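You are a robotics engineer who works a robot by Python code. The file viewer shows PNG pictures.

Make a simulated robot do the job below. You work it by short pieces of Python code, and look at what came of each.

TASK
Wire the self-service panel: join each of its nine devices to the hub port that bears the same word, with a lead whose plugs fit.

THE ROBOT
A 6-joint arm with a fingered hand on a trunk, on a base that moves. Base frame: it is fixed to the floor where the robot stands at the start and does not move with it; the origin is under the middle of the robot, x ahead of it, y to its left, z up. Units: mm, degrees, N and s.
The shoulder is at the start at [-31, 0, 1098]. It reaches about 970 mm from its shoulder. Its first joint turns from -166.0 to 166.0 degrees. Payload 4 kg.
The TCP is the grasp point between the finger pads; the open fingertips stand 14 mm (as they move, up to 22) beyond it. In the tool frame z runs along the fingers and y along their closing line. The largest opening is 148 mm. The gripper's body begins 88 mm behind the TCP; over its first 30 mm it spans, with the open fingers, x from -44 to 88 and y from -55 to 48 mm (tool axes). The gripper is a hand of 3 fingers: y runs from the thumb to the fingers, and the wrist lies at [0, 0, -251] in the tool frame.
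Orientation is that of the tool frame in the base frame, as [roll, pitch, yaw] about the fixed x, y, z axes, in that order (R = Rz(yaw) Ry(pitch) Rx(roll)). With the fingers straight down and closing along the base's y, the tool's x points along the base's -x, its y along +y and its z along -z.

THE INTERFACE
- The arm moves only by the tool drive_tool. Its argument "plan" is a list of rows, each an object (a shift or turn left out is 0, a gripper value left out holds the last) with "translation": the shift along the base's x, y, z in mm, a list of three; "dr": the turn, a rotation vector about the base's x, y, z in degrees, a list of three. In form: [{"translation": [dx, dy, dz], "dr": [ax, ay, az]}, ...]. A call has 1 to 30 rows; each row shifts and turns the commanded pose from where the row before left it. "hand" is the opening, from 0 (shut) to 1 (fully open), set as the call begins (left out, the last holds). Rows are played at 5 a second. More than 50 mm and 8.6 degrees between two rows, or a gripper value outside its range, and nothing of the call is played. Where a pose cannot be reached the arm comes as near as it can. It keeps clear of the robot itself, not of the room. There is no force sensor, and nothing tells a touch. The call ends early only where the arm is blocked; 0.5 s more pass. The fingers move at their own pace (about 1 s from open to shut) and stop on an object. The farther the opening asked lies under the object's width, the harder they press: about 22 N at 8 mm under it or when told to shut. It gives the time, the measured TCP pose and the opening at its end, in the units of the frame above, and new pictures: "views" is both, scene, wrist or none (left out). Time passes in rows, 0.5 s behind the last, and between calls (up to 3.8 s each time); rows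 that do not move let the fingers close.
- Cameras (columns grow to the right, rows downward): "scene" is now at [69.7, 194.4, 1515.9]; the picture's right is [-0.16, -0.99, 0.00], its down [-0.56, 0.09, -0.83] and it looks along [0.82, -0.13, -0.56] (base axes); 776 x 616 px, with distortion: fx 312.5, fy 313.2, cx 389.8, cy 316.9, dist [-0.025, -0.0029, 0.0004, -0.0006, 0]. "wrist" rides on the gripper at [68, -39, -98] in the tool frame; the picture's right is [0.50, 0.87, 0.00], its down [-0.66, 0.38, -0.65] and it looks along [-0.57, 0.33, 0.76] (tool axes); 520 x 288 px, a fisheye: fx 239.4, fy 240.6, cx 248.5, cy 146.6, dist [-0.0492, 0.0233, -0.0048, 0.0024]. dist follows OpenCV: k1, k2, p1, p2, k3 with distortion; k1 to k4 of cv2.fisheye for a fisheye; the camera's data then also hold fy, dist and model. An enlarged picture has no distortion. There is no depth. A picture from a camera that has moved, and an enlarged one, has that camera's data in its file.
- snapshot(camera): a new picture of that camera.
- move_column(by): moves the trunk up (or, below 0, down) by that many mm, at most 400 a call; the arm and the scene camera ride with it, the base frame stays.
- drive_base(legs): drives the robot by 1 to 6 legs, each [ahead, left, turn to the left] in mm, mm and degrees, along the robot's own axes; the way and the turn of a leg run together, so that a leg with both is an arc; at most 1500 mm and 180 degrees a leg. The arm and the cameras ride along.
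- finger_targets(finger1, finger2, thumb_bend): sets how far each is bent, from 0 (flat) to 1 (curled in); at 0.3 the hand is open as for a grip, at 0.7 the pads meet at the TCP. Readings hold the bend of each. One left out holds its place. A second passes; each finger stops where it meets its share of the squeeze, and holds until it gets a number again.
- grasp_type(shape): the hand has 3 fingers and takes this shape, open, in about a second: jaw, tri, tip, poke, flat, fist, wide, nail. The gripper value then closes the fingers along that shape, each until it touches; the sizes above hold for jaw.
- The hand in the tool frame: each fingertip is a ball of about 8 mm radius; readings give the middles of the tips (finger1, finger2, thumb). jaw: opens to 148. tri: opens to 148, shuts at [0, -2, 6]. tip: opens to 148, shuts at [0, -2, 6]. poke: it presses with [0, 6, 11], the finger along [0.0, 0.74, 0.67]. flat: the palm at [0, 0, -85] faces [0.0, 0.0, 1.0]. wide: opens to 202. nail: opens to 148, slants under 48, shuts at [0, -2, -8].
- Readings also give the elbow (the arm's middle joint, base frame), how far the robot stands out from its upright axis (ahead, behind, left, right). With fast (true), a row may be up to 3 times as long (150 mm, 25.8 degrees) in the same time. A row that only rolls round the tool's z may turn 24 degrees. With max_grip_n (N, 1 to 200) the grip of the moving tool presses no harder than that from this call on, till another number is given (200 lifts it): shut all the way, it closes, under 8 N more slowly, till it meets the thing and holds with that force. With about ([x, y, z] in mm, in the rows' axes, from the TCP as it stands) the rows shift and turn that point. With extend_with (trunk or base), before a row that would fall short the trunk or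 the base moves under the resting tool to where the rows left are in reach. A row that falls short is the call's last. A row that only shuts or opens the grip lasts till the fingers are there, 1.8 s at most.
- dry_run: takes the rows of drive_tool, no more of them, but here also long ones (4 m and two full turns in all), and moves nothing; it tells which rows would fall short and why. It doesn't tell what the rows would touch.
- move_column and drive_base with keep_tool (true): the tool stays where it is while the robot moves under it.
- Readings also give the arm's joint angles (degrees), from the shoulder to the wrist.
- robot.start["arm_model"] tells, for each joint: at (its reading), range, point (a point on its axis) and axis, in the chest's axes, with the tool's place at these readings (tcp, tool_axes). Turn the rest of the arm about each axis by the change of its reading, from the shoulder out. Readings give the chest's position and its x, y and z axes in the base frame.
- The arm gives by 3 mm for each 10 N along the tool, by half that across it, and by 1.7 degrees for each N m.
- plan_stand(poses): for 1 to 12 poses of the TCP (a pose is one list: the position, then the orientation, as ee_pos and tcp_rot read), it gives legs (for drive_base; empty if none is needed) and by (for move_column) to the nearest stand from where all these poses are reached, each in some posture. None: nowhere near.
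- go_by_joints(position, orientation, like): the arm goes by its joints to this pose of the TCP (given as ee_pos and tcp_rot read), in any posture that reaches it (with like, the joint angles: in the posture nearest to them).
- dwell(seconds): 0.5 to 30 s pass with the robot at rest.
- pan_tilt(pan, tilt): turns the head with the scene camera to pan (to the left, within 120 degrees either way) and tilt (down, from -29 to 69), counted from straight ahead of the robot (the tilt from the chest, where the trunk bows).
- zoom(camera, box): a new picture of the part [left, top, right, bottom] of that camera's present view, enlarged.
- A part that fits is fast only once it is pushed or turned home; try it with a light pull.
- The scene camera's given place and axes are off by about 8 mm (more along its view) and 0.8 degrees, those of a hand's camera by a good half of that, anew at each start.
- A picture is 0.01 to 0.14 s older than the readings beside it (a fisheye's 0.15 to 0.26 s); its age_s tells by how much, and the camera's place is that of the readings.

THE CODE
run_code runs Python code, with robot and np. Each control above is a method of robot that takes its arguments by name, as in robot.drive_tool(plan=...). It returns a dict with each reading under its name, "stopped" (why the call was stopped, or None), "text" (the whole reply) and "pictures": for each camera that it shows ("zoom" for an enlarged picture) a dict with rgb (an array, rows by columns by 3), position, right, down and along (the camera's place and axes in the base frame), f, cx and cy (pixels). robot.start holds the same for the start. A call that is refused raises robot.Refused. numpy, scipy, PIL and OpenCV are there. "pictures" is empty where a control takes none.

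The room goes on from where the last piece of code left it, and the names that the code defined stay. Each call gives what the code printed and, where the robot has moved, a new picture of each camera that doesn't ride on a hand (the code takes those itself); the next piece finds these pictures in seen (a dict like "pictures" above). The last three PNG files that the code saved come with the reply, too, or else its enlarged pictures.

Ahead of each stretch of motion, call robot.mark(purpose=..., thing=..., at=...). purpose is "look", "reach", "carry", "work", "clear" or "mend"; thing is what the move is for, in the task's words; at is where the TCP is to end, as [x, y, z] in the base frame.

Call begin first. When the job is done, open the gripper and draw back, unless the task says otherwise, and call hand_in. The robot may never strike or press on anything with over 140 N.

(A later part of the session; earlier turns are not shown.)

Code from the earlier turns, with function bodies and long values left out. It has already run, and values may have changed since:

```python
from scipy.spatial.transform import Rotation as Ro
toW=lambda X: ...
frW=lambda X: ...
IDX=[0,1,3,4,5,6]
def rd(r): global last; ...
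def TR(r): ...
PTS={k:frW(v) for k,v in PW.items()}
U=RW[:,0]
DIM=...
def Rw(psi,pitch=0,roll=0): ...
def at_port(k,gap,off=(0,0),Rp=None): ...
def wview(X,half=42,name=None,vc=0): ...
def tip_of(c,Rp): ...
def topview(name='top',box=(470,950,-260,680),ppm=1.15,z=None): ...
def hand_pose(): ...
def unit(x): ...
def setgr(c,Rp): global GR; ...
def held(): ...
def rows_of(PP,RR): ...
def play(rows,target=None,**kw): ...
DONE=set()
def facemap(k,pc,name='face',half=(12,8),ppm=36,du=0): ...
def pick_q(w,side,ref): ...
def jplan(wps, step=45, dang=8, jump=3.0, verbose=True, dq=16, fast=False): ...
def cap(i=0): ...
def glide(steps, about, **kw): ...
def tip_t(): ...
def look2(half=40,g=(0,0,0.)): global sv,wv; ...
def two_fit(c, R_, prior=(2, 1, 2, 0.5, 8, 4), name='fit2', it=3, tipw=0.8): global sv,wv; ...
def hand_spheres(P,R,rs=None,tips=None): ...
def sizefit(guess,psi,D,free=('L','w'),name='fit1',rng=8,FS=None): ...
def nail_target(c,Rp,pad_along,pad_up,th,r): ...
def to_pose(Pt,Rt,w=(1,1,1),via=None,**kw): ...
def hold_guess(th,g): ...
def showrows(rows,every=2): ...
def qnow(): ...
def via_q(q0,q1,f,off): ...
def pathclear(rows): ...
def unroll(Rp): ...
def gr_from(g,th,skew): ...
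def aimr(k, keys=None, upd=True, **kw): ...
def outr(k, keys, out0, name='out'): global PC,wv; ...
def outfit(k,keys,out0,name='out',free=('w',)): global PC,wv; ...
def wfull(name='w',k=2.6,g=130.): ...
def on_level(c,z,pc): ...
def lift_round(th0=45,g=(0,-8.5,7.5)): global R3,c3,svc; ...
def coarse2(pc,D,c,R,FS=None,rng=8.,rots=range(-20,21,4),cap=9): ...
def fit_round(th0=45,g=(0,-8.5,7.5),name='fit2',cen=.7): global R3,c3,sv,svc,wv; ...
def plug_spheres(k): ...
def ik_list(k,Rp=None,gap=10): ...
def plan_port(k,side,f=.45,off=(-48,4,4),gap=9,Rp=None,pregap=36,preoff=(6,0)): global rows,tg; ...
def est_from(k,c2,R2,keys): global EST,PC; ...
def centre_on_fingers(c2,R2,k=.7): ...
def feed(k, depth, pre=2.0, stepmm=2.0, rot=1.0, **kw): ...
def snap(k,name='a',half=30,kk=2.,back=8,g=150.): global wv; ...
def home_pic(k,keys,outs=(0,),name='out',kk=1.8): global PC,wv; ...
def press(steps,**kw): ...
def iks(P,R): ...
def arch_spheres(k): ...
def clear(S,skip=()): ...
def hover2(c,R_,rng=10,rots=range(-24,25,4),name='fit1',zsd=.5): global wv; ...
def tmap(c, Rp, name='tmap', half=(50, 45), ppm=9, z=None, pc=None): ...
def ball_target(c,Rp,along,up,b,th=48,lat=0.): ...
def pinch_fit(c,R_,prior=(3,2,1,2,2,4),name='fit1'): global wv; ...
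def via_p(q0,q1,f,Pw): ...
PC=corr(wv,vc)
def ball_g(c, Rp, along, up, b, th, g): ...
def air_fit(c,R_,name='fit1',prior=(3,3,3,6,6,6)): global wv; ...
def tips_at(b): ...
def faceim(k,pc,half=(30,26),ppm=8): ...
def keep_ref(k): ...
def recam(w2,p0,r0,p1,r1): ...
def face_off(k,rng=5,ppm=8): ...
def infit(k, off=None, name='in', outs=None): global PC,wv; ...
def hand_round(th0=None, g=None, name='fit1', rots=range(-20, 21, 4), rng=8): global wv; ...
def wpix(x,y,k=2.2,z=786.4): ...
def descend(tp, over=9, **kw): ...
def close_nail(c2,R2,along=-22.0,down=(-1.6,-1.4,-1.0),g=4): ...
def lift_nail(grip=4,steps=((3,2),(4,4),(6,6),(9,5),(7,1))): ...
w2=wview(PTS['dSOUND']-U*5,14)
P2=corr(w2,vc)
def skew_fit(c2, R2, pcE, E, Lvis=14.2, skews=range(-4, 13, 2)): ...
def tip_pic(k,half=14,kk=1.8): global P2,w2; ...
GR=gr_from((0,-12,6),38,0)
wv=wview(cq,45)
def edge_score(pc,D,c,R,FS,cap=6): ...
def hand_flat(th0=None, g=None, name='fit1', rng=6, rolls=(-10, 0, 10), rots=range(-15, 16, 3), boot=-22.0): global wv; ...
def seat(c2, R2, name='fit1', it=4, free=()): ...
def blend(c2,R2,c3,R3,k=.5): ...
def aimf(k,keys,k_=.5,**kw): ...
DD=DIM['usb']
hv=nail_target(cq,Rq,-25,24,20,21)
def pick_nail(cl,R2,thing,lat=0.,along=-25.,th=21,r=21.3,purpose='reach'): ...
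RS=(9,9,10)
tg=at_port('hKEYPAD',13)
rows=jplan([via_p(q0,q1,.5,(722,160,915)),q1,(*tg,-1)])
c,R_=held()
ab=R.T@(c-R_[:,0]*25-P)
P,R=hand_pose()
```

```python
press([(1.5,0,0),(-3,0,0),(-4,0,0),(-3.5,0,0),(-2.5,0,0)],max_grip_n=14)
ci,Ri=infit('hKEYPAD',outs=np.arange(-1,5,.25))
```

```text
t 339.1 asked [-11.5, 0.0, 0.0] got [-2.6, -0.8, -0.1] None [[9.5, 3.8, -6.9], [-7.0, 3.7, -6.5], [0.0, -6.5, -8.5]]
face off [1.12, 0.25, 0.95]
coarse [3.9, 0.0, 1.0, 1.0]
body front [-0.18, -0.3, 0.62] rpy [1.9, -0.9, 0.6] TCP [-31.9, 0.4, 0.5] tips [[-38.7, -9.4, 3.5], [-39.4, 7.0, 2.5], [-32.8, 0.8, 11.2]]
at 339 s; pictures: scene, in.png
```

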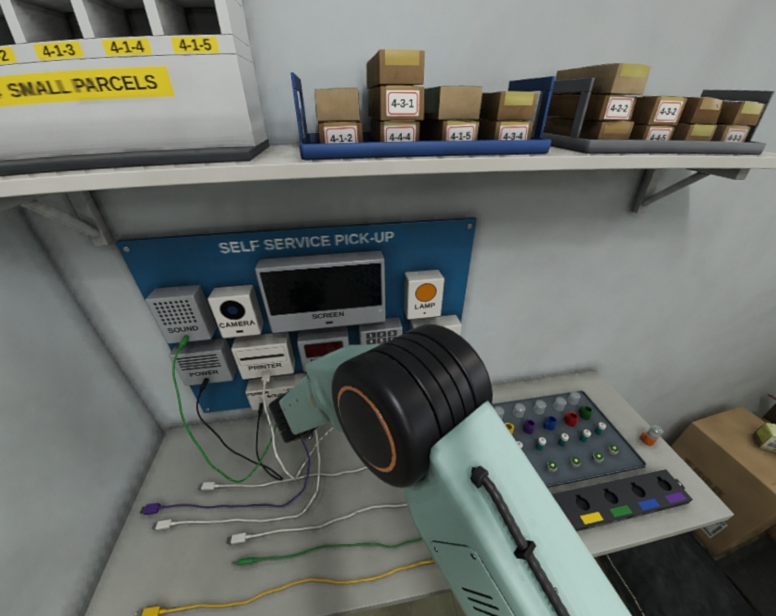

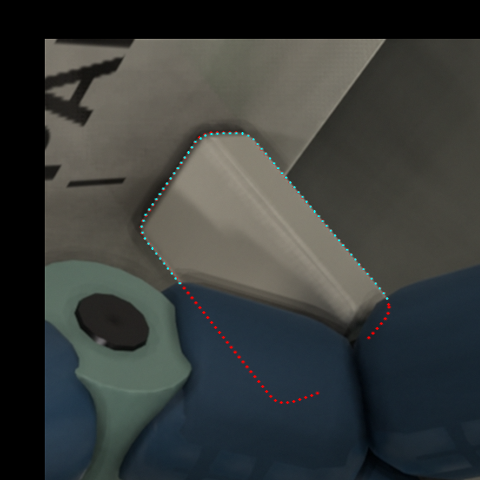

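```python
DONE.add('hKEYPAD')
def go_next(prev,thing,cq,Rq,vias,side=-1,up=24,th=21,first=(-16,-4,16),dq=20,do=True):
    # let go, draw back and fly to a hover over the next plug; vias: (share of the wrist turn, wall point)
    global RS,hv,rows
    RS=(15,15,15);hv=nail_target(cq,Rq,-25.5,up,th,21.3);q0=qnow();q1=pick_q(hv,side,q0);p0=toW(hand_pose()[0])
    rows=jplan([via_p(q0,q1,.02,p0+first)]+[via_p(q0,q1,f,p) for f,p in vias]+[(*hv,side)],dq=dq)
    if not do: return
    assert len(rows)<32;P=TR(last)[0]+np.sum([x['translation'] for x in rows[:3]],0)
    robot.mark(purpose='clear',thing=prev,at=P.round().tolist());play(rows[:3],hand=.09)
    robot.mark(purpose='reach',thing=thing,at=hv[0].round().tolist());play(rows[3:],hv,hand=.18);RS=(21,21,21)
cq=frW([750,-59,783.4]);Rq=Rw(-88)
go_next('white plug in hub KEYPAD','white lead, right plug (for hub CAMERA)',cq,Rq,[(.2,(798,185,938)),(.62,(755,40,895))])
topview('top',box=(520,950,-250,620),ppm=1.4)
c2,R2=hover2(cq,Rq,zsd=1.5);cl=on_level(c2,783.4,wv)
```

```text
rows 14 max 43 7.7 clear {'hub': 5.6, 'low': 13.4, 'table': 20.7, 'plugs': -0.0, 'arch': 2.3} q [[-31, 41, 92, 92, -24, 105], [-32, 38, 95, 93, -24, 106], [-32, 29, 104, 102, -28, 110], [-21, 29, 108, 125, -36, 118], [-10, 42, 95, 146, -43, 126]]
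path [[856, 238, 890], [820, 210, 933], [788, 162, 927], [775, 104, 910], [759, 50, 897], [744, 8, 883], [737, -25, 850], [750, -46, 804]]
dry: every row is in reach
t 340.3 at [797.  186.1 937.7] q [-32.  29. 105. 100. -28. 111.] bend [0.72, 0.72, 0.6]
t 342.9 at [747.3 -47.  802.2] err [-2.3 -0.7 -1.5] [-0.2, 0.09, -0.23] q [-10.  42.  95. 146. -43. 127.] bend [0.68, 0.68, 0.56]
fit c [750.08, -59.71, 782.77] rpy [0.1, 0.0, -89.4] {} n [125] sd [0.14, 0.06, 0.24, 0.45, 0.48, 0.31]
tips in plug [[-25.4, -21.6, 23.2], [-25.1, 15.1, 23.1]] seen - expected [0.1, -0.7, -0.6]
at 343 s; pictures: scene, top.png, fit1.png
```

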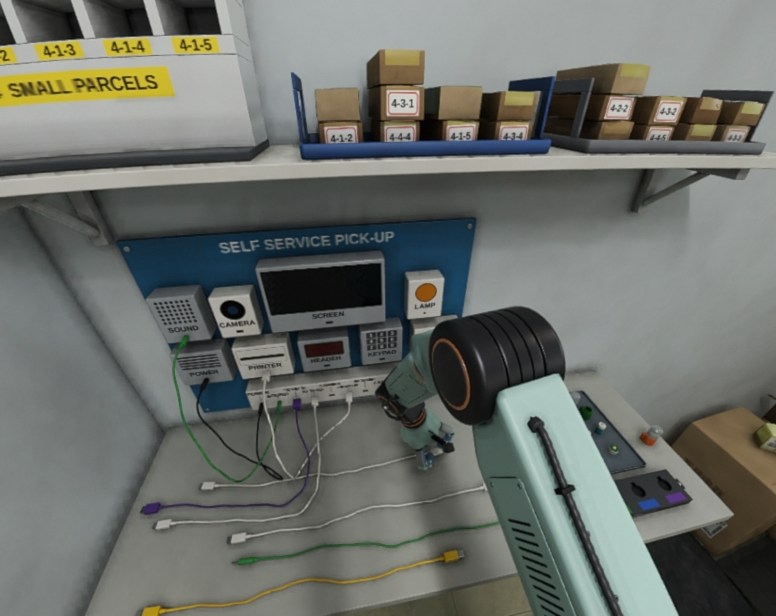

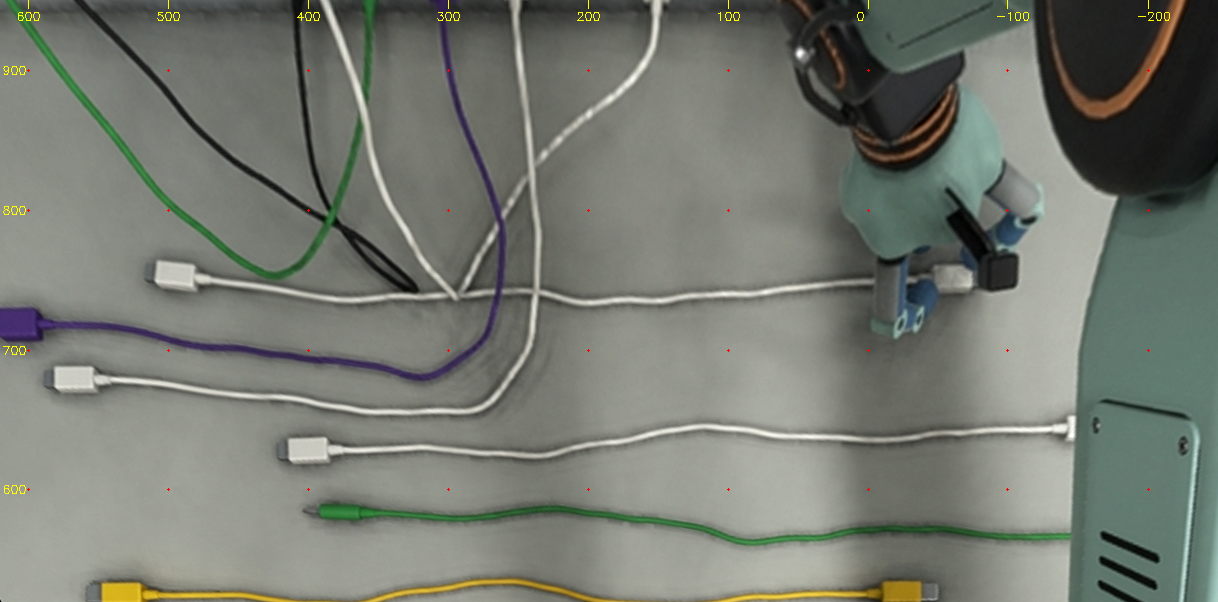

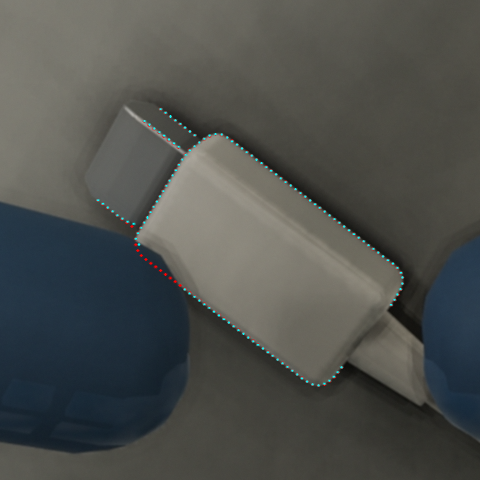

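```python
c2,R2=pick_nail(cl,R2,'white lead, right plug (for hub CAMERA)',lat=0,along=-26.5,th=22)
assert abs(tip_t()[0,0]-tip_t()[1,0])<25
robot.mark(purpose='carry',thing='white lead, right plug to hub CAMERA',at=(PTS['hCAMERA']-U*40).round().tolist())
lift_nail();c2,R2=hand_flat(36,(0,-14,9),name='fit1');RS=(9,9,10)
for gap in (50,12,-8): print(gap,ik_list('hCAMERA',gap=gap))
print(qnow()[IDX].round())
```

```text
t 343.9 at [749.9, -45.2, 785.3] left [-0.3, -0.8, -1.2] None
fit c [750.27, -59.3, 783.8] rpy [0.2, 0.0, -89.2] {} n [93] sd [0.15, 0.07, 0.25, 0.47, 0.47, 0.36]
tips in plug [[-27.3, -18.8, 5.5], [-26.3, 17.9, 5.6]] seen - expected [0.6, 0.4, 0.4]
t 345.3 None [0.72, 0.73, 0.62]
[[11.6, 6.7, -8.2], [-9.4, 5.9, -7.2], [-0.3, -10.8, -10.0]] [750.7 -46.6 784.5]
fit c [750.57, -59.46, 783.65] rpy [0.7, -0.3, -89.3] {} n [70] sd [0.52, 0.31, 0.92, 1.39, 1.5, 0.86]
tips in plug [[-22.1, -11.4, 6.0], [-21.1, 9.6, 5.4]] th_eff 21.7 skew 0.2
346.8 [[7.6, 4.1, -7.3], [-6.6, 5.1, -5.6], [-0.2, -6.2, -6.9]] [750.6 -44.6 809.6]
fit c [750.66, -62.91, 812.84] rpy [12.1, -2.1, -91.0] {} n [27] sd [1.28, 1.08, 2.14, 5.75, 7.78, 3.97]
score 1.56 in tool [-0.29, -15.73, 9.56] th_eff 37.8 skew 1.4 roll 11.8 tips in plug [[-25.8, -8.1, 2.9], [-25.9, 5.4, -2.0], [-17.6, 0.9, 7.1]]
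50 [[-33, 36, 102, -83, 32, -80], [-33, 36, 102, 97, -32, 100]]
12 [[-31, 39, 94, -77, 31, -89], [-31, 39, 94, 103, -31, 91]]
-8 [[-30, 41, 90, -74, 31, -94], [-30, 41, 90, 106, -31, 86]]
[-17.  49.  89. 131. -59. 143.]
at 347 s; pictures: scene, fit0.png, fit1.png
```

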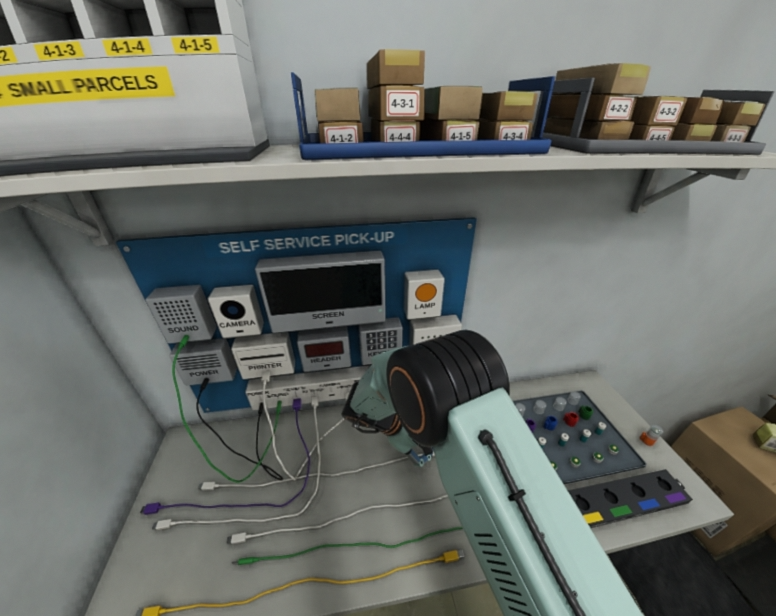

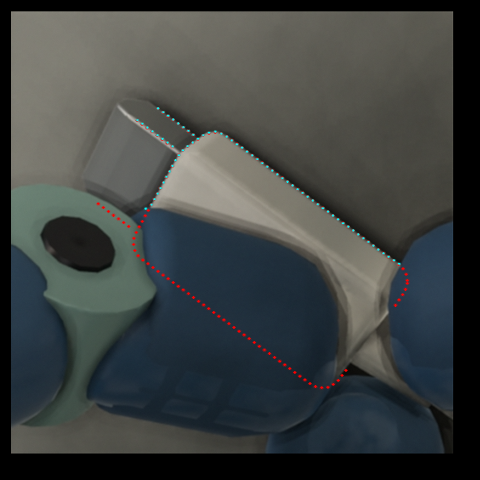

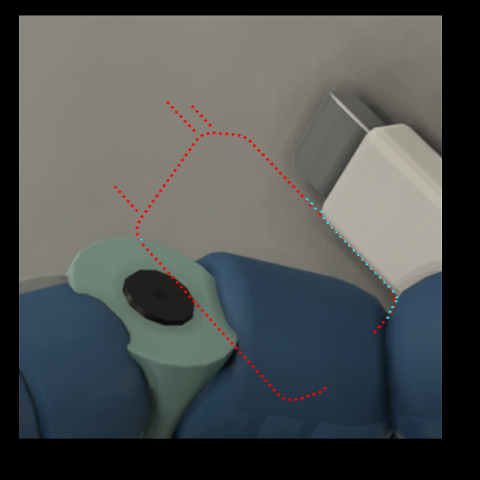

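```python
c2,R2=hover2(frW([750.5,-59.8,783.4]),Rw(-89.3),rng=6,rots=range(-9,10,3),zsd=1.);cl=on_level(c2,783.4,wv)
c2,R2=pick_nail(cl,R2,'white lead, right plug (for hub CAMERA)',lat=0,along=-28.6,th=21,purpose='mend');look2(36,(0,-5,0))
```

```text
fit c [749.81, -59.77, 783.57] rpy [0.1, -0.0, -89.3] {} n [99] sd [0.2, 0.25, 0.42, 0.46, 0.47, 0.34]
tips in plug [[-22.9, -6.9, 29.4], [-22.5, 7.3, 27.6]] seen - expected [-0.7, 0.0, 0.2]
t 348.3 at [749.5, -43.2, 784.5] left [0.2, -0.9, -0.6] None
fit c [749.45, -59.91, 783.46] rpy [0.1, 0.0, -89.4] {} n [90] sd [0.15, 0.07, 0.25, 0.47, 0.47, 0.36]
tips in plug [[-28.7, -18.1, 4.4], [-29.9, 19.4, 4.1]] seen - expected [-0.5, -0.1, 0.1]
t 350.0 None [0.73, 0.73, 0.62]
[[9.0, 5.9, -8.1], [-9.7, 5.5, -7.3], [-0.1, -9.9, -10.9]] [748.2 -43.2 783. ]
fit c [749.36, -58.3, 782.4] rpy [0.6, -0.0, -89.3] {} n [79] sd [0.46, 0.27, 0.8, 1.25, 1.44, 0.78]
tips in plug [[-23.5, -10.0, 6.0], [-22.9, 8.7, 5.4]] th_eff 21.1 skew 0.3
at 350 s; pictures: scene, fit1.png, fit0.png, two.png
```

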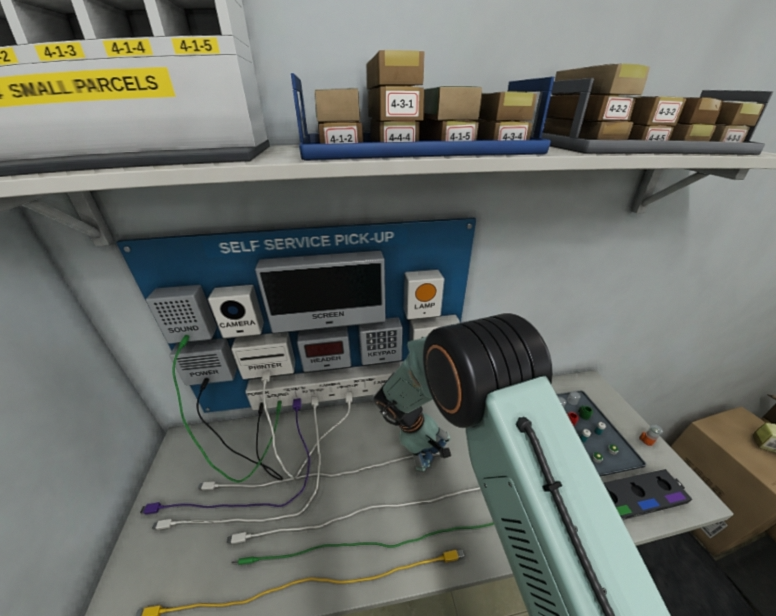

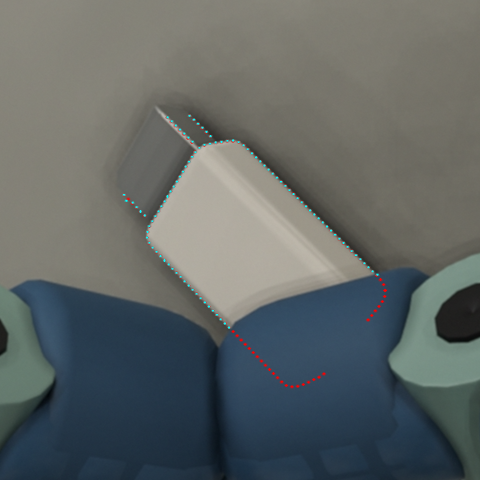

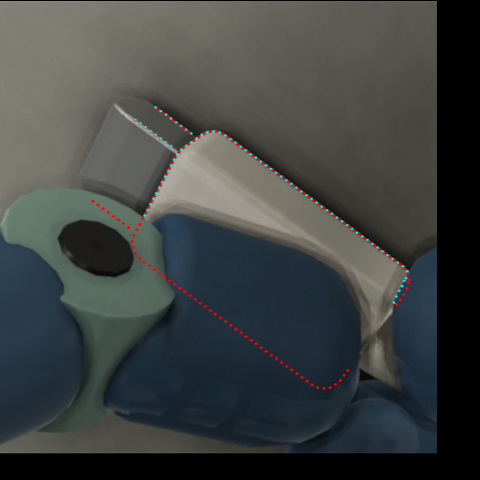

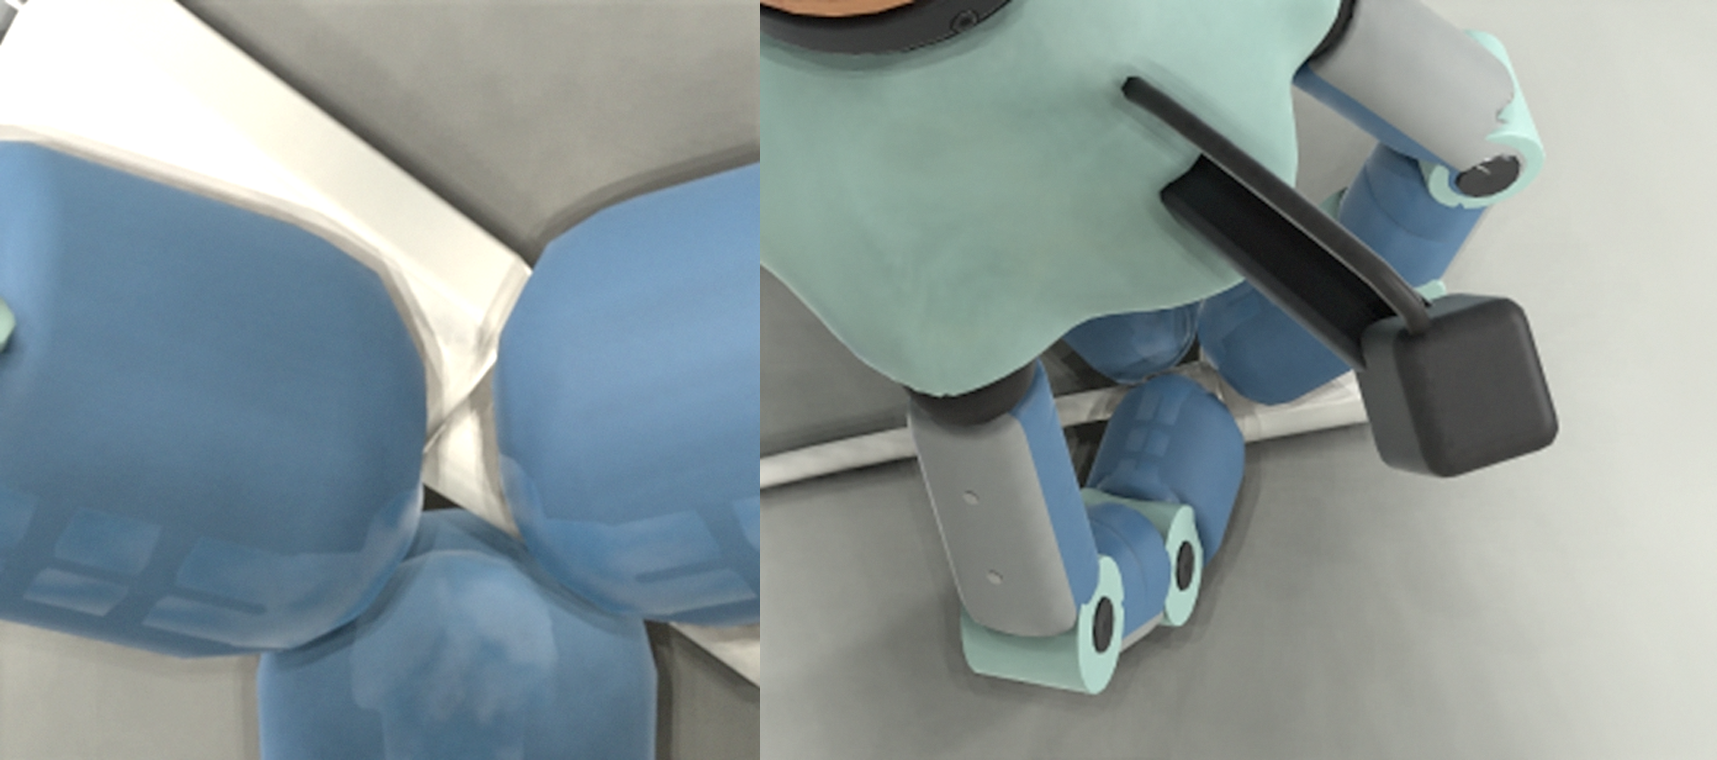

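```python
robot.mark(purpose='carry',thing='white lead, right plug to hub CAMERA',at=(PTS['hCAMERA']-U*40).round().tolist())
lift_nail();c2,R2=hand_flat(36,(0,-14,9),name='fit1');RS=(9,9,10)
```

```text
351.4 [[9.1, 4.5, -8.4], [-9.1, 3.8, -9.1], [-0.4, -11.4, -10.0]] [749.  -41.2 809.3]
fit c [750.08, -58.57, 809.34] rpy [1.0, -3.7, -89.2] {} n [81] sd [0.5, 0.6, 0.87, 1.24, 1.0, 0.85]
score 5.46 in tool [-1.54, -13.56, 10.6] th_eff 35.1 skew -0.2 roll 0.9 tips in plug [[-25.7, -10.5, 5.3], [-25.5, 7.7, 6.0], [-13.6, -0.9, 15.6]]
at 351 s; pictures: scene, fit1.png
```

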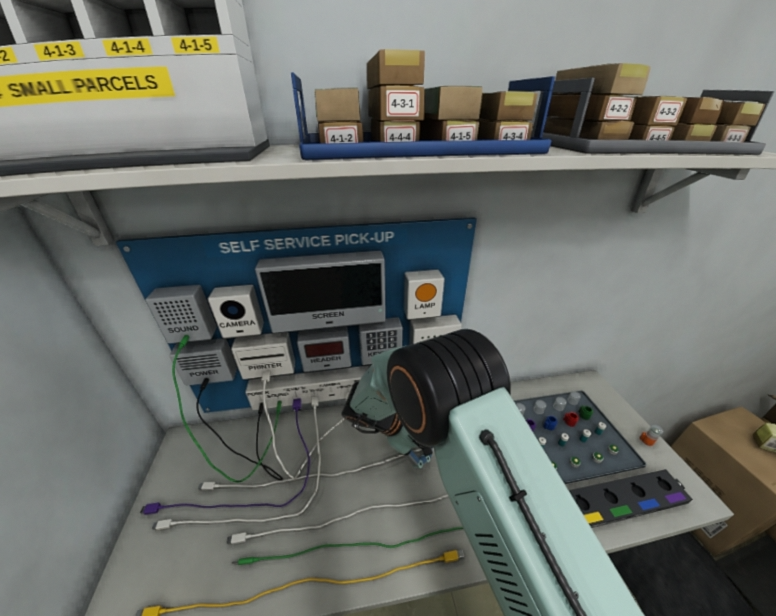

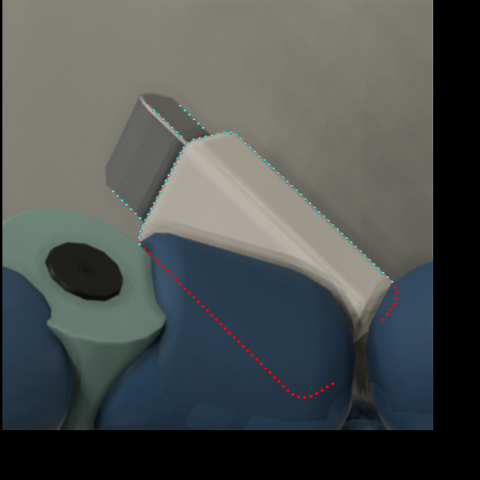

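```python
def carry(k,thing,vias,side=-1,gap=12,pregap=52,preoff=(-6,16),Rp=None,grip=5,do=True,maxrows=24):
    global tg,rows
    tg=at_port(k,gap,Rp=Rp);pre=at_port(k,pregap,off=preoff,Rp=Rp);q0=qnow();q1=pick_q(pre,side,q0)
    rows=jplan([via_p(q0,q1,f,p) for f,p in vias]+[q1,(*tg,side)]);pc_=pathclear(rows)
    if not do: showrows(rows);print(pc_);return
    assert len(rows)<=maxrows and min(v for kk,v in pc_.items() if kk not in('arch','plugs'))>8 and pc_['plugs']>3,pc_
    robot.mark(purpose='carry',thing=thing,at=tg[0].round().tolist());play(rows,tg,max_grip_n=grip);print(tip_t().tolist())
def aim2(k,keys,**kw):
    c2,R2=hand_flat(name='fit0',**kw);est_from(k,c2,R2,keys);c3,R3=seat(c2,R2,name=None);est_from(k,c3,R3,keys);c4,R4=blend(c2,R2,c3,R3);est_from(k,c4,R4,keys);return c4,R4
c3,R3=seat(c2,R2,name=None);setgr(*blend(c2,R2,c3,R3))
carry('hCAMERA','white lead, right plug to hub CAMERA',[(.25,(735,0,865)),(.65,(730,110,925))])
KEYS=['hCAMERA','hKEYPAD','hREADER'];c4,R4=aim2('hCAMERA',KEYS);keep_ref('hCAMERA');wfull(k=2.2)
```

```text
fit c [748.73, -57.39, 811.33] rpy [0.3, -2.7, -88.9] {} n [79] sd [0.1, 0.16, 0.2, 1.19, 1.05, 0.89]
seated: in tool [-0.22, -13.88, 8.3] th_eff 36.1 skew -0.4 roll 0.2 tips in plug [[-24.8, -9.1, 2.7], [-24.5, 9.1, 3.6], [-12.8, 0.3, 13.3]] score 5.32
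rows 14 max 39 7.5 clear {'hub': 23.5, 'low': 27.7, 'table': 22.8, 'plugs': 9.8, 'arch': 8.5} q [[-17, 48, 89, 132, -59, 142], [-22, 36, 104, 124, -49, 132], [-30, 24, 114, 111, -34, 116], [-29, 31, 105, 100, -21, 102], [-27, 37, 96, 107, -21, 93]]
path [[749, -41, 809], [738, -25, 840], [735, 6, 870], [730, 50, 900], [727, 94, 921], [744, 131, 922], [783, 176, 909], [837, 191, 889]]
dry: every row is in reach
t 354.6 at [835.9 190.9 890.1] err [-0.9  0.2  1.5] [0.12, -0.21, -0.12] q [-28.  37.  96. 106. -21.  94.] bend [0.74, 0.74, 0.62]
[[7.6, 3.0, -9.4], [-9.3, 3.4, -9.3], [0.1, -9.5, -12.0]]
fit c [853.86, 192.39, 893.29] rpy [-1.6, -7.8, 0.2] {} n [80] sd [0.62, 0.53, 0.92, 1.21, 1.39, 0.94]
score 5.21 in tool [-1.25, -16.17, 7.06] th_eff 28.0 skew -0.6 roll -1.1 tips in plug [[-24.7, -8.7, 5.4], [-24.9, 8.2, 5.4], [-14.9, -1.5, 13.7]]
ports [('hCAMERA', 44)] corr [1.05, 0.9, 0.15, -0.28, 0.55, -0.2] bias -0.38 rms 0.44
tip - port [-14.05, 1.69, 5.94] rpy [-1.8, -7.4, 0.7]
fit c [853.64, 192.14, 893.66] rpy [-1.7, -7.7, 0.2] {} n [79] sd [0.13, 0.1, 0.18, 1.13, 1.29, 0.94]
seated: in tool [-1.0, -16.21, 6.63] th_eff 28.1 skew -0.6 roll -1.2 tips in plug [[-24.6, -8.5, 4.9], [-24.7, 8.4, 5.0], [-14.7, -1.2, 13.3]] score 5.17
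ports [('hCAMERA', 44)] corr [1.07, 0.91, 0.14, -0.28, 0.55, -0.2] bias -0.38 rms 0.42
tip - port [-14.28, 1.43, 6.3] rpy [-1.9, -7.3, 0.7]
ports [('hCAMERA', 44)] corr [1.05, 0.91, 0.15, -0.28, 0.55, -0.21] bias -0.39 rms 0.44
tip - port [-14.16, 1.57, 6.13] rpy [-1.9, -7.4, 0.7]
at 355 s; pictures: scene, fit0.png, w.png
```

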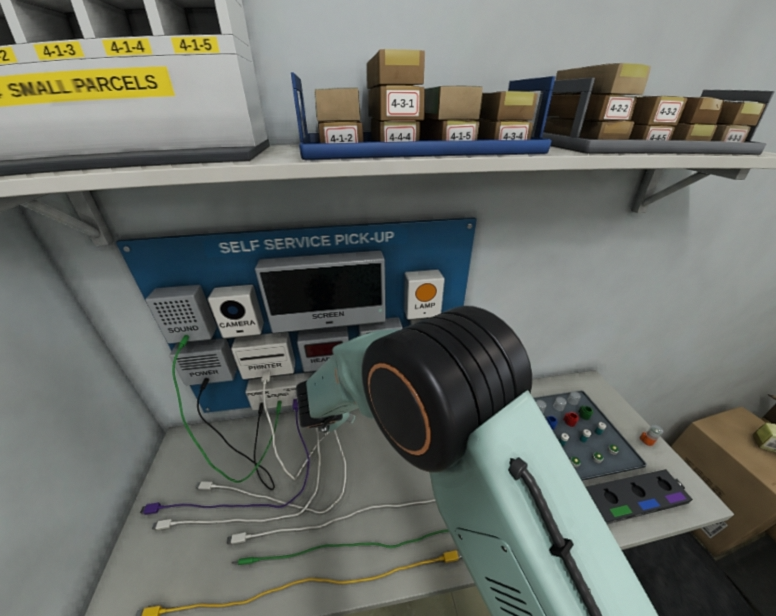

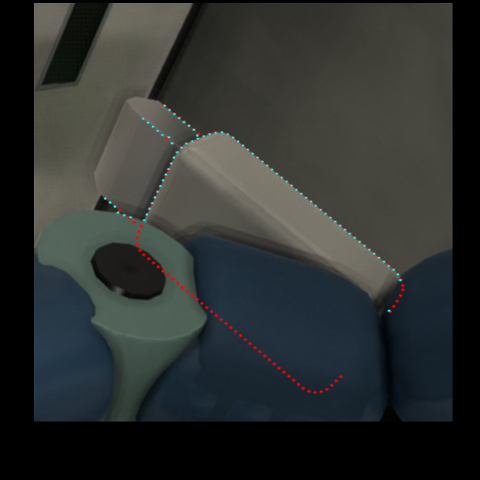

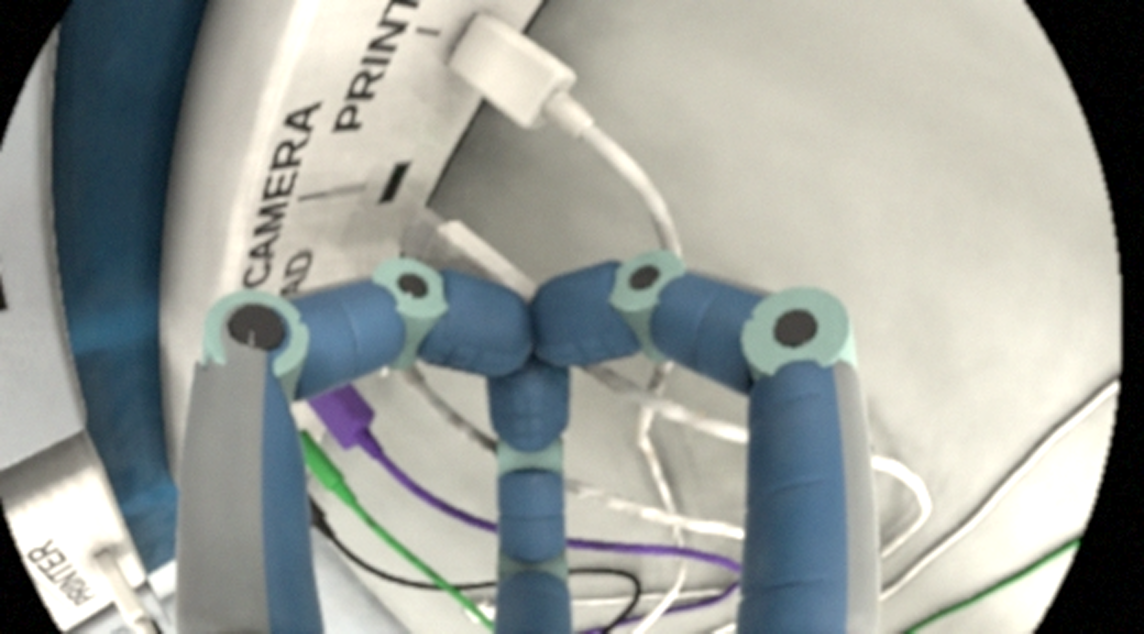

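```python
def near(k,gap=2.5,pitch=0):
    cw,Rw_,P,R=EST;tip=tip_of(cw,Rw_);Rt=Rw(0,pitch)
    if DD['round']: dr=np.cross(Rw_[:,0],Rt[:,0]);dr=unit(dr)*np.arcsin(np.linalg.norm(dr))
    else: dr=Ro.from_matrix(Rt@Rw_.T).as_rotvec()
    t1=PTS[k]-U*gap;n=int(max(np.ceil(np.degrees(np.linalg.norm(dr))/3),np.ceil(np.linalg.norm(t1-tip)/4.5),1));PP=[P];RR=[R]
    for i in range(1,n+1):
        a=i/n;dR=Ro.from_rotvec(dr*a).as_matrix();PP.append(tip+(t1-tip)*a+dR@(P-tip));RR.append(dR@R)
    robot.mark(purpose='work',thing='plug into the %s port %s'%('hub' if k[0]=='h' else 'device',k[1:]),at=at_port(k,-DD['Lt'])[0].round().tolist())
    p0=hand_pose()[0];r=rd(robot.drive_tool(plan=rows_of(PP,RR)));print('t',r['time_s'],'asked',toW(PP[-1]-P).round(1).tolist(),np.degrees(toW(dr)).round(1).tolist(),'got',toW(hand_pose()[0]-p0).round(1).tolist(),r['stopped'],r['fingertips'])
def look_near(k,keys):
    c2,R2=hand_flat(name='fit0',rolls=(0,),rng=3,rots=range(-6,7,3));c3,R3=seat(c2,R2,name=None);c4,R4=blend(c2,R2,c3,R3);est_from(k,c4,R4,keys);facemap(k,PC)
    a=toW(unit(PTS[k]-PC['position']));e=toW(tip_of(*EST[:2])-PTS[k]);print('per mm of gap',(a[1:]/a[0]).round(2).tolist(),'model end on map',(e[1:]-e[0]*a[1:]/a[0]).round(2).tolist());P,R=hand_pose();print(clear(hand_spheres(P,R,tips=tip_t())));return c4,R4
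near('hCAMERA',2.5,-3);c4,R4=look_near('hCAMERA',KEYS)
```

```text
t 355.7 asked [11.3, -1.0, -3.1] [1.8, 4.4, -0.6] got [11.0, -0.7, -4.1] None [[7.6, 3.0, -9.4], [-9.3, 3.4, -9.3], [0.1, -9.5, -12.0]]
fit c [865.1, 191.55, 887.98] rpy [-0.6, -4.6, -0.5] {} n [79] sd [0.55, 0.55, 0.93, 1.14, 1.33, 0.92]
score 5.16 in tool [-1.34, -16.21, 7.05] th_eff 27.0 skew -0.4 roll -1.7 tips in plug [[-24.6, -8.9, 5.7], [-24.8, 8.0, 5.9], [-14.6, -1.8, 13.9]]
fit c [864.79, 191.14, 888.61] rpy [-0.5, -4.4, -0.4] {} n [78] sd [0.12, 0.1, 0.19, 1.13, 1.25, 0.91]
seated: in tool [-0.93, -16.28, 6.34] th_eff 27.2 skew -0.5 roll -1.6 tips in plug [[-24.4, -8.5, 5.0], [-24.6, 8.4, 5.2], [-14.4, -1.3, 13.2]] score 5.11
ports [('hCAMERA', 3)] corr [0.13, -0.72, -0.07, 0.21, 0.03, 0.07] bias 0.03 rms 0.13
tip - port [0.3, -0.93, 0.25] rpy [-0.7, -4.5, -0.6]
per mm of gap [1.29, -1.66] model end on map [-1.32, 0.75]
{'hub': 7.9, 'low': 19.3, 'up': 102.1, 'wall': 55.7, 'shelf': 287.3, 'table': 101.4, 'lwall': 422.2, 'tray': 349.4, 'plugs': 6.5, 'arch': 6.9}
at 356 s; pictures: scene, fit0.png, face.png
```

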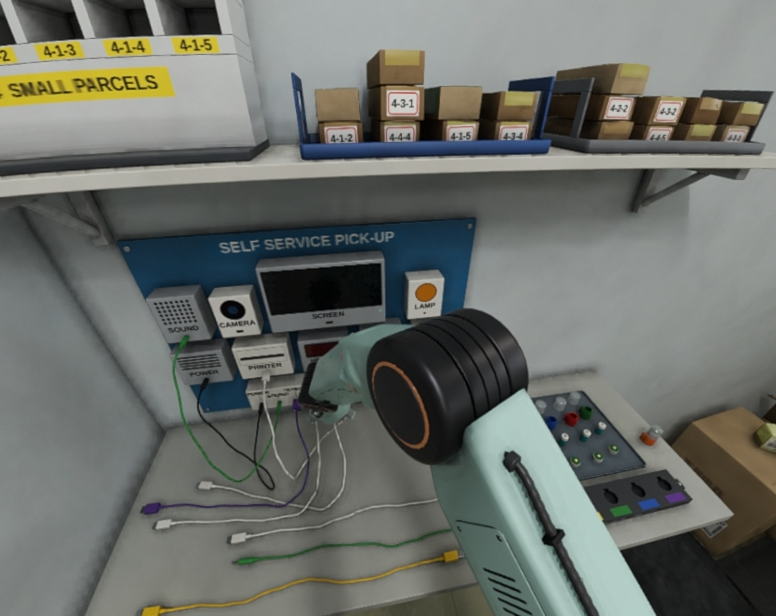

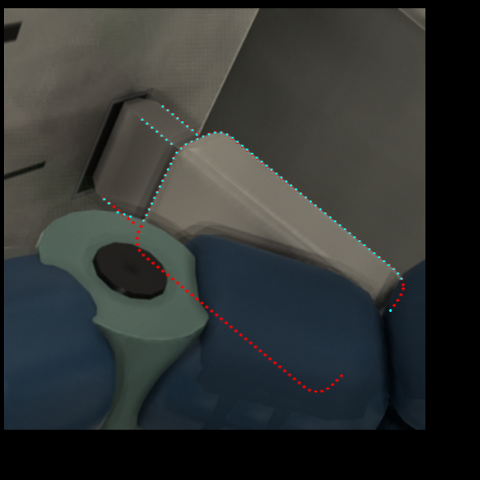

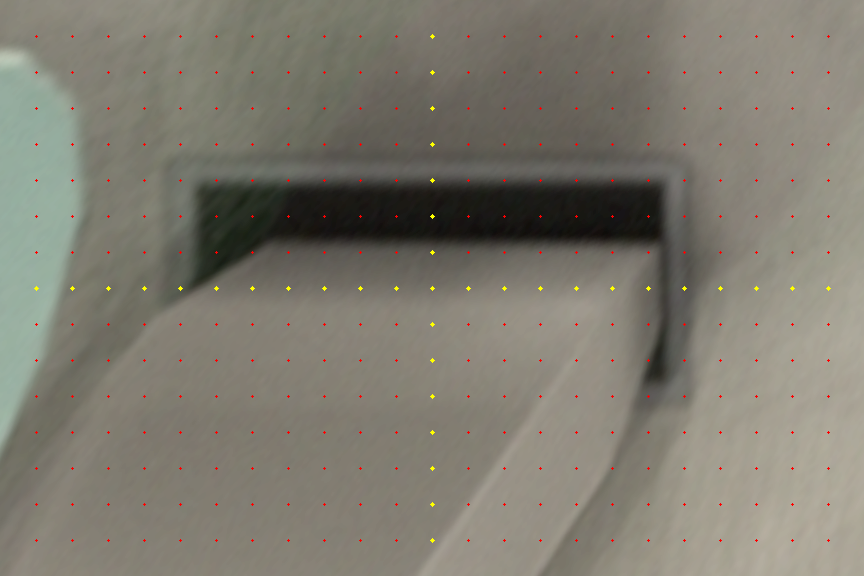

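```python
press([(-.4,1.5,-.7)]);tip_pic('hCAMERA',half=24);facemap('hCAMERA',P2)
```

```text
t 356.2 asked [-0.4, 1.5, -0.7] got [-0.7, 1.1, -0.5] None [[7.6, 3.0, -9.4], [-9.3, 3.4, -9.3], [0.1, -9.5, -12.0]]
face off [4.12, -2.0, 0.63] ray [0.44, 0.54, -0.71]
at 356 s; pictures: scene, a.png, face.png
```

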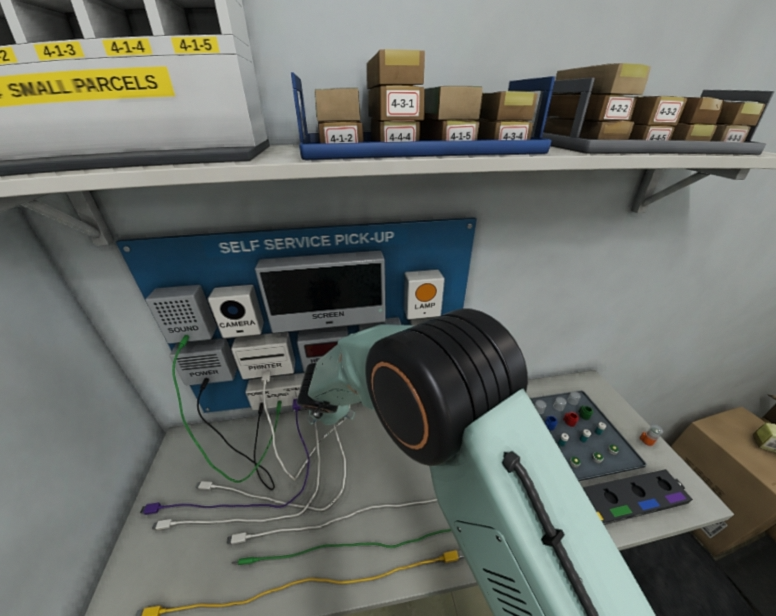

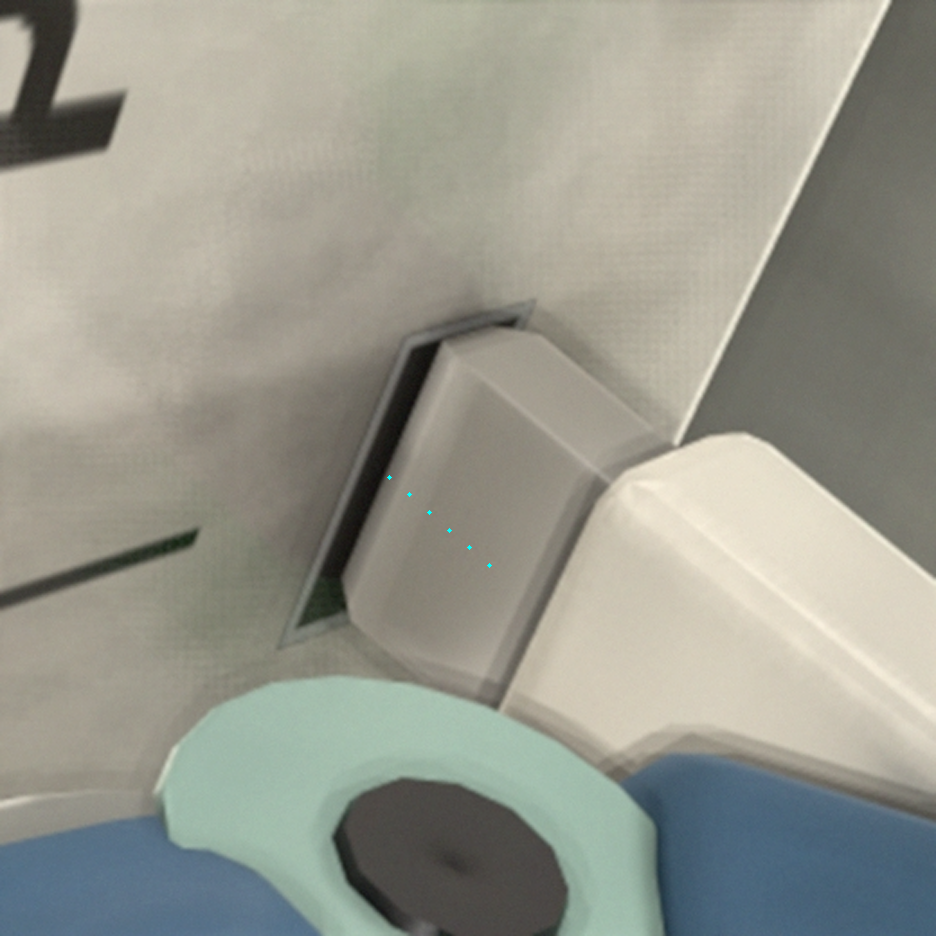

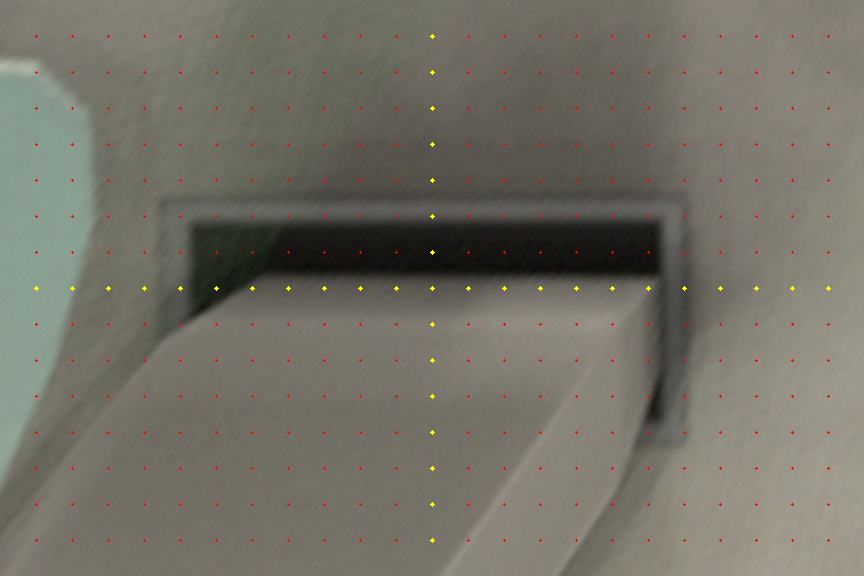

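```python
G0=GR;c2,R2=hand_flat(name='fit0',rolls=(0,),rng=4,rots=range(-6,7,2));c3,R3=seat(c2,R2,name=None)
print(np.round(G0[0],2).tolist(),np.round(GR[0],2).tolist(),np.round(np.degrees(Ro.from_matrix(G0[1].T@GR[1]).as_rotvec()),1).tolist())
est_from('hCAMERA',*blend(c2,R2,c3,R3),KEYS);wfull(k=2.2)
```

```text
fit c [864.29, 192.62, 887.48] rpy [-0.4, -3.9, -0.3] {} n [80] sd [0.58, 0.58, 0.99, 1.12, 1.35, 0.93]
score 5.15 in tool [-1.29, -16.13, 7.02] th_eff 27.6 skew -0.6 roll -1.5 tips in plug [[-24.7, -8.8, 5.4], [-24.8, 8.1, 5.6], [-14.7, -1.6, 13.7]]
fit c [864.05, 192.3, 887.95] rpy [-0.4, -3.8, -0.2] {} n [78] sd [0.12, 0.1, 0.19, 1.11, 1.24, 0.91]
seated: in tool [-0.98, -16.18, 6.49] th_eff 27.7 skew -0.6 roll -1.5 tips in plug [[-24.5, -8.4, 4.9], [-24.6, 8.5, 5.1], [-14.5, -1.3, 13.2]] score 5.14
[-1.14, -16.24, 6.69] [-0.98, -16.18, 6.49] [0.1, 0.7, 0.2]
ports [('hCAMERA', 3)] corr [-0.34, -1.45, -0.32, 0.42, -0.12, 0.11] bias 0.03 rms 0.15
tip - port [0.87, -0.41, -0.33] rpy [-0.6, -4.0, -0.6]
at 356 s; pictures: fit0.png, w.png
```

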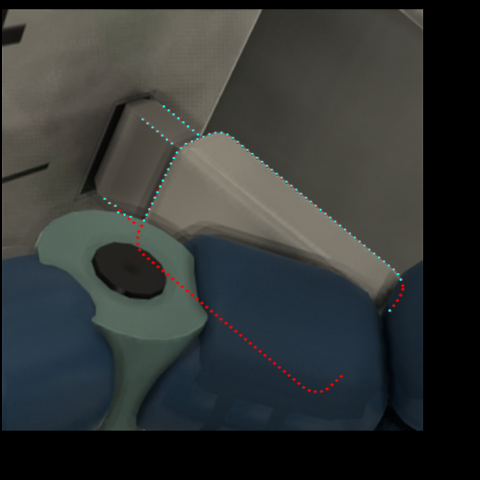

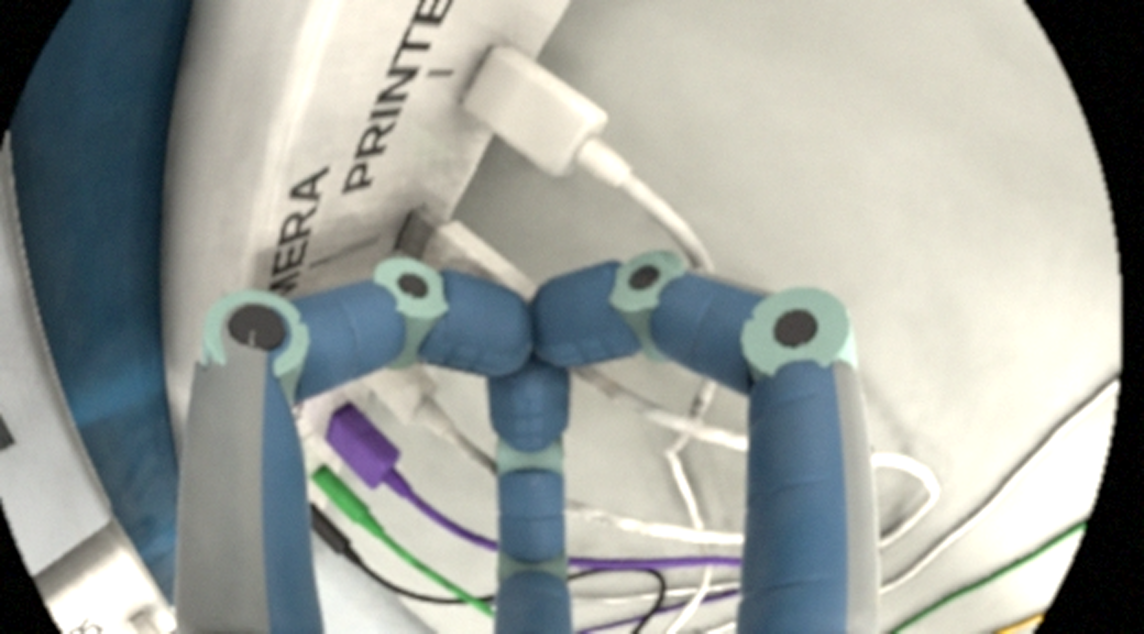

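```python
press([(0,1.6,-.8)])
def fmap(k,keys=None):
    global w2,P2
    w2=wview(PTS[k]-U*3,15);facemap(k,w2,half=(14,9),ppm=40)
fmap('hCAMERA')
```

```text
t 356.7 asked [0.0, 1.6, -0.8] got [0.4, 1.2, -1.4] None [[7.6, 3.0, -9.4], [-9.3, 3.4, -9.3], [0.1, -9.5, -12.0]]
at 357 s; pictures: scene, face.png
```

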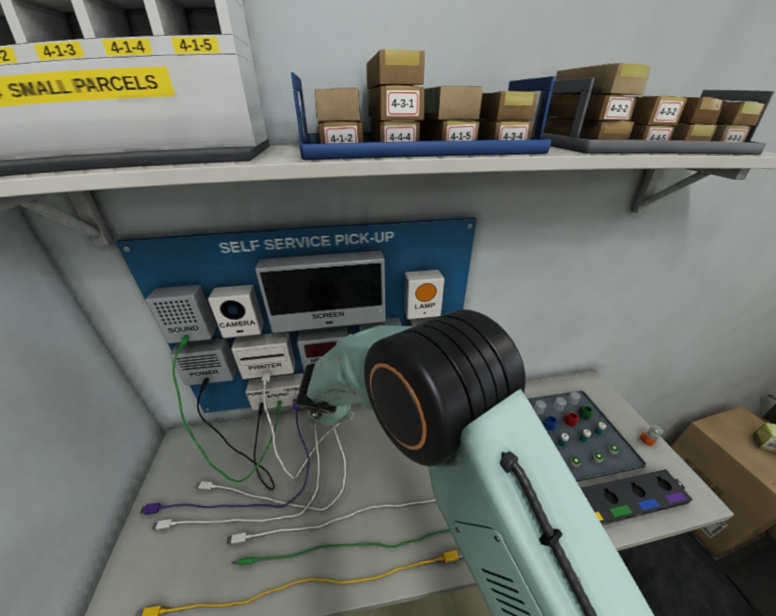

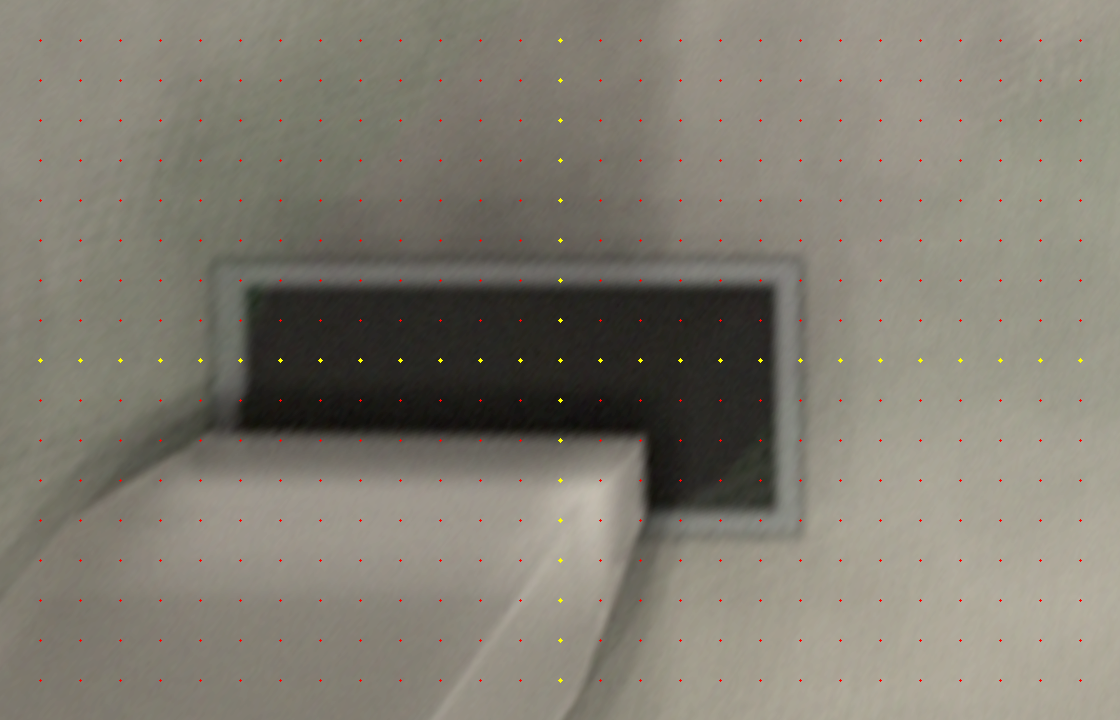

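```python
press([(0,-1.3,1.0),(0,0,0)]);fmap('hCAMERA')
```

```text
t 357.5 asked [0.0, -1.3, 1.0] got [0.4, -2.0, 1.4] None [[8.2, 3.4, -7.6], [-9.3, 3.4, -9.3], [-0.8, -9.1, -11.0]]
at 358 s; pictures: scene, face.png
```

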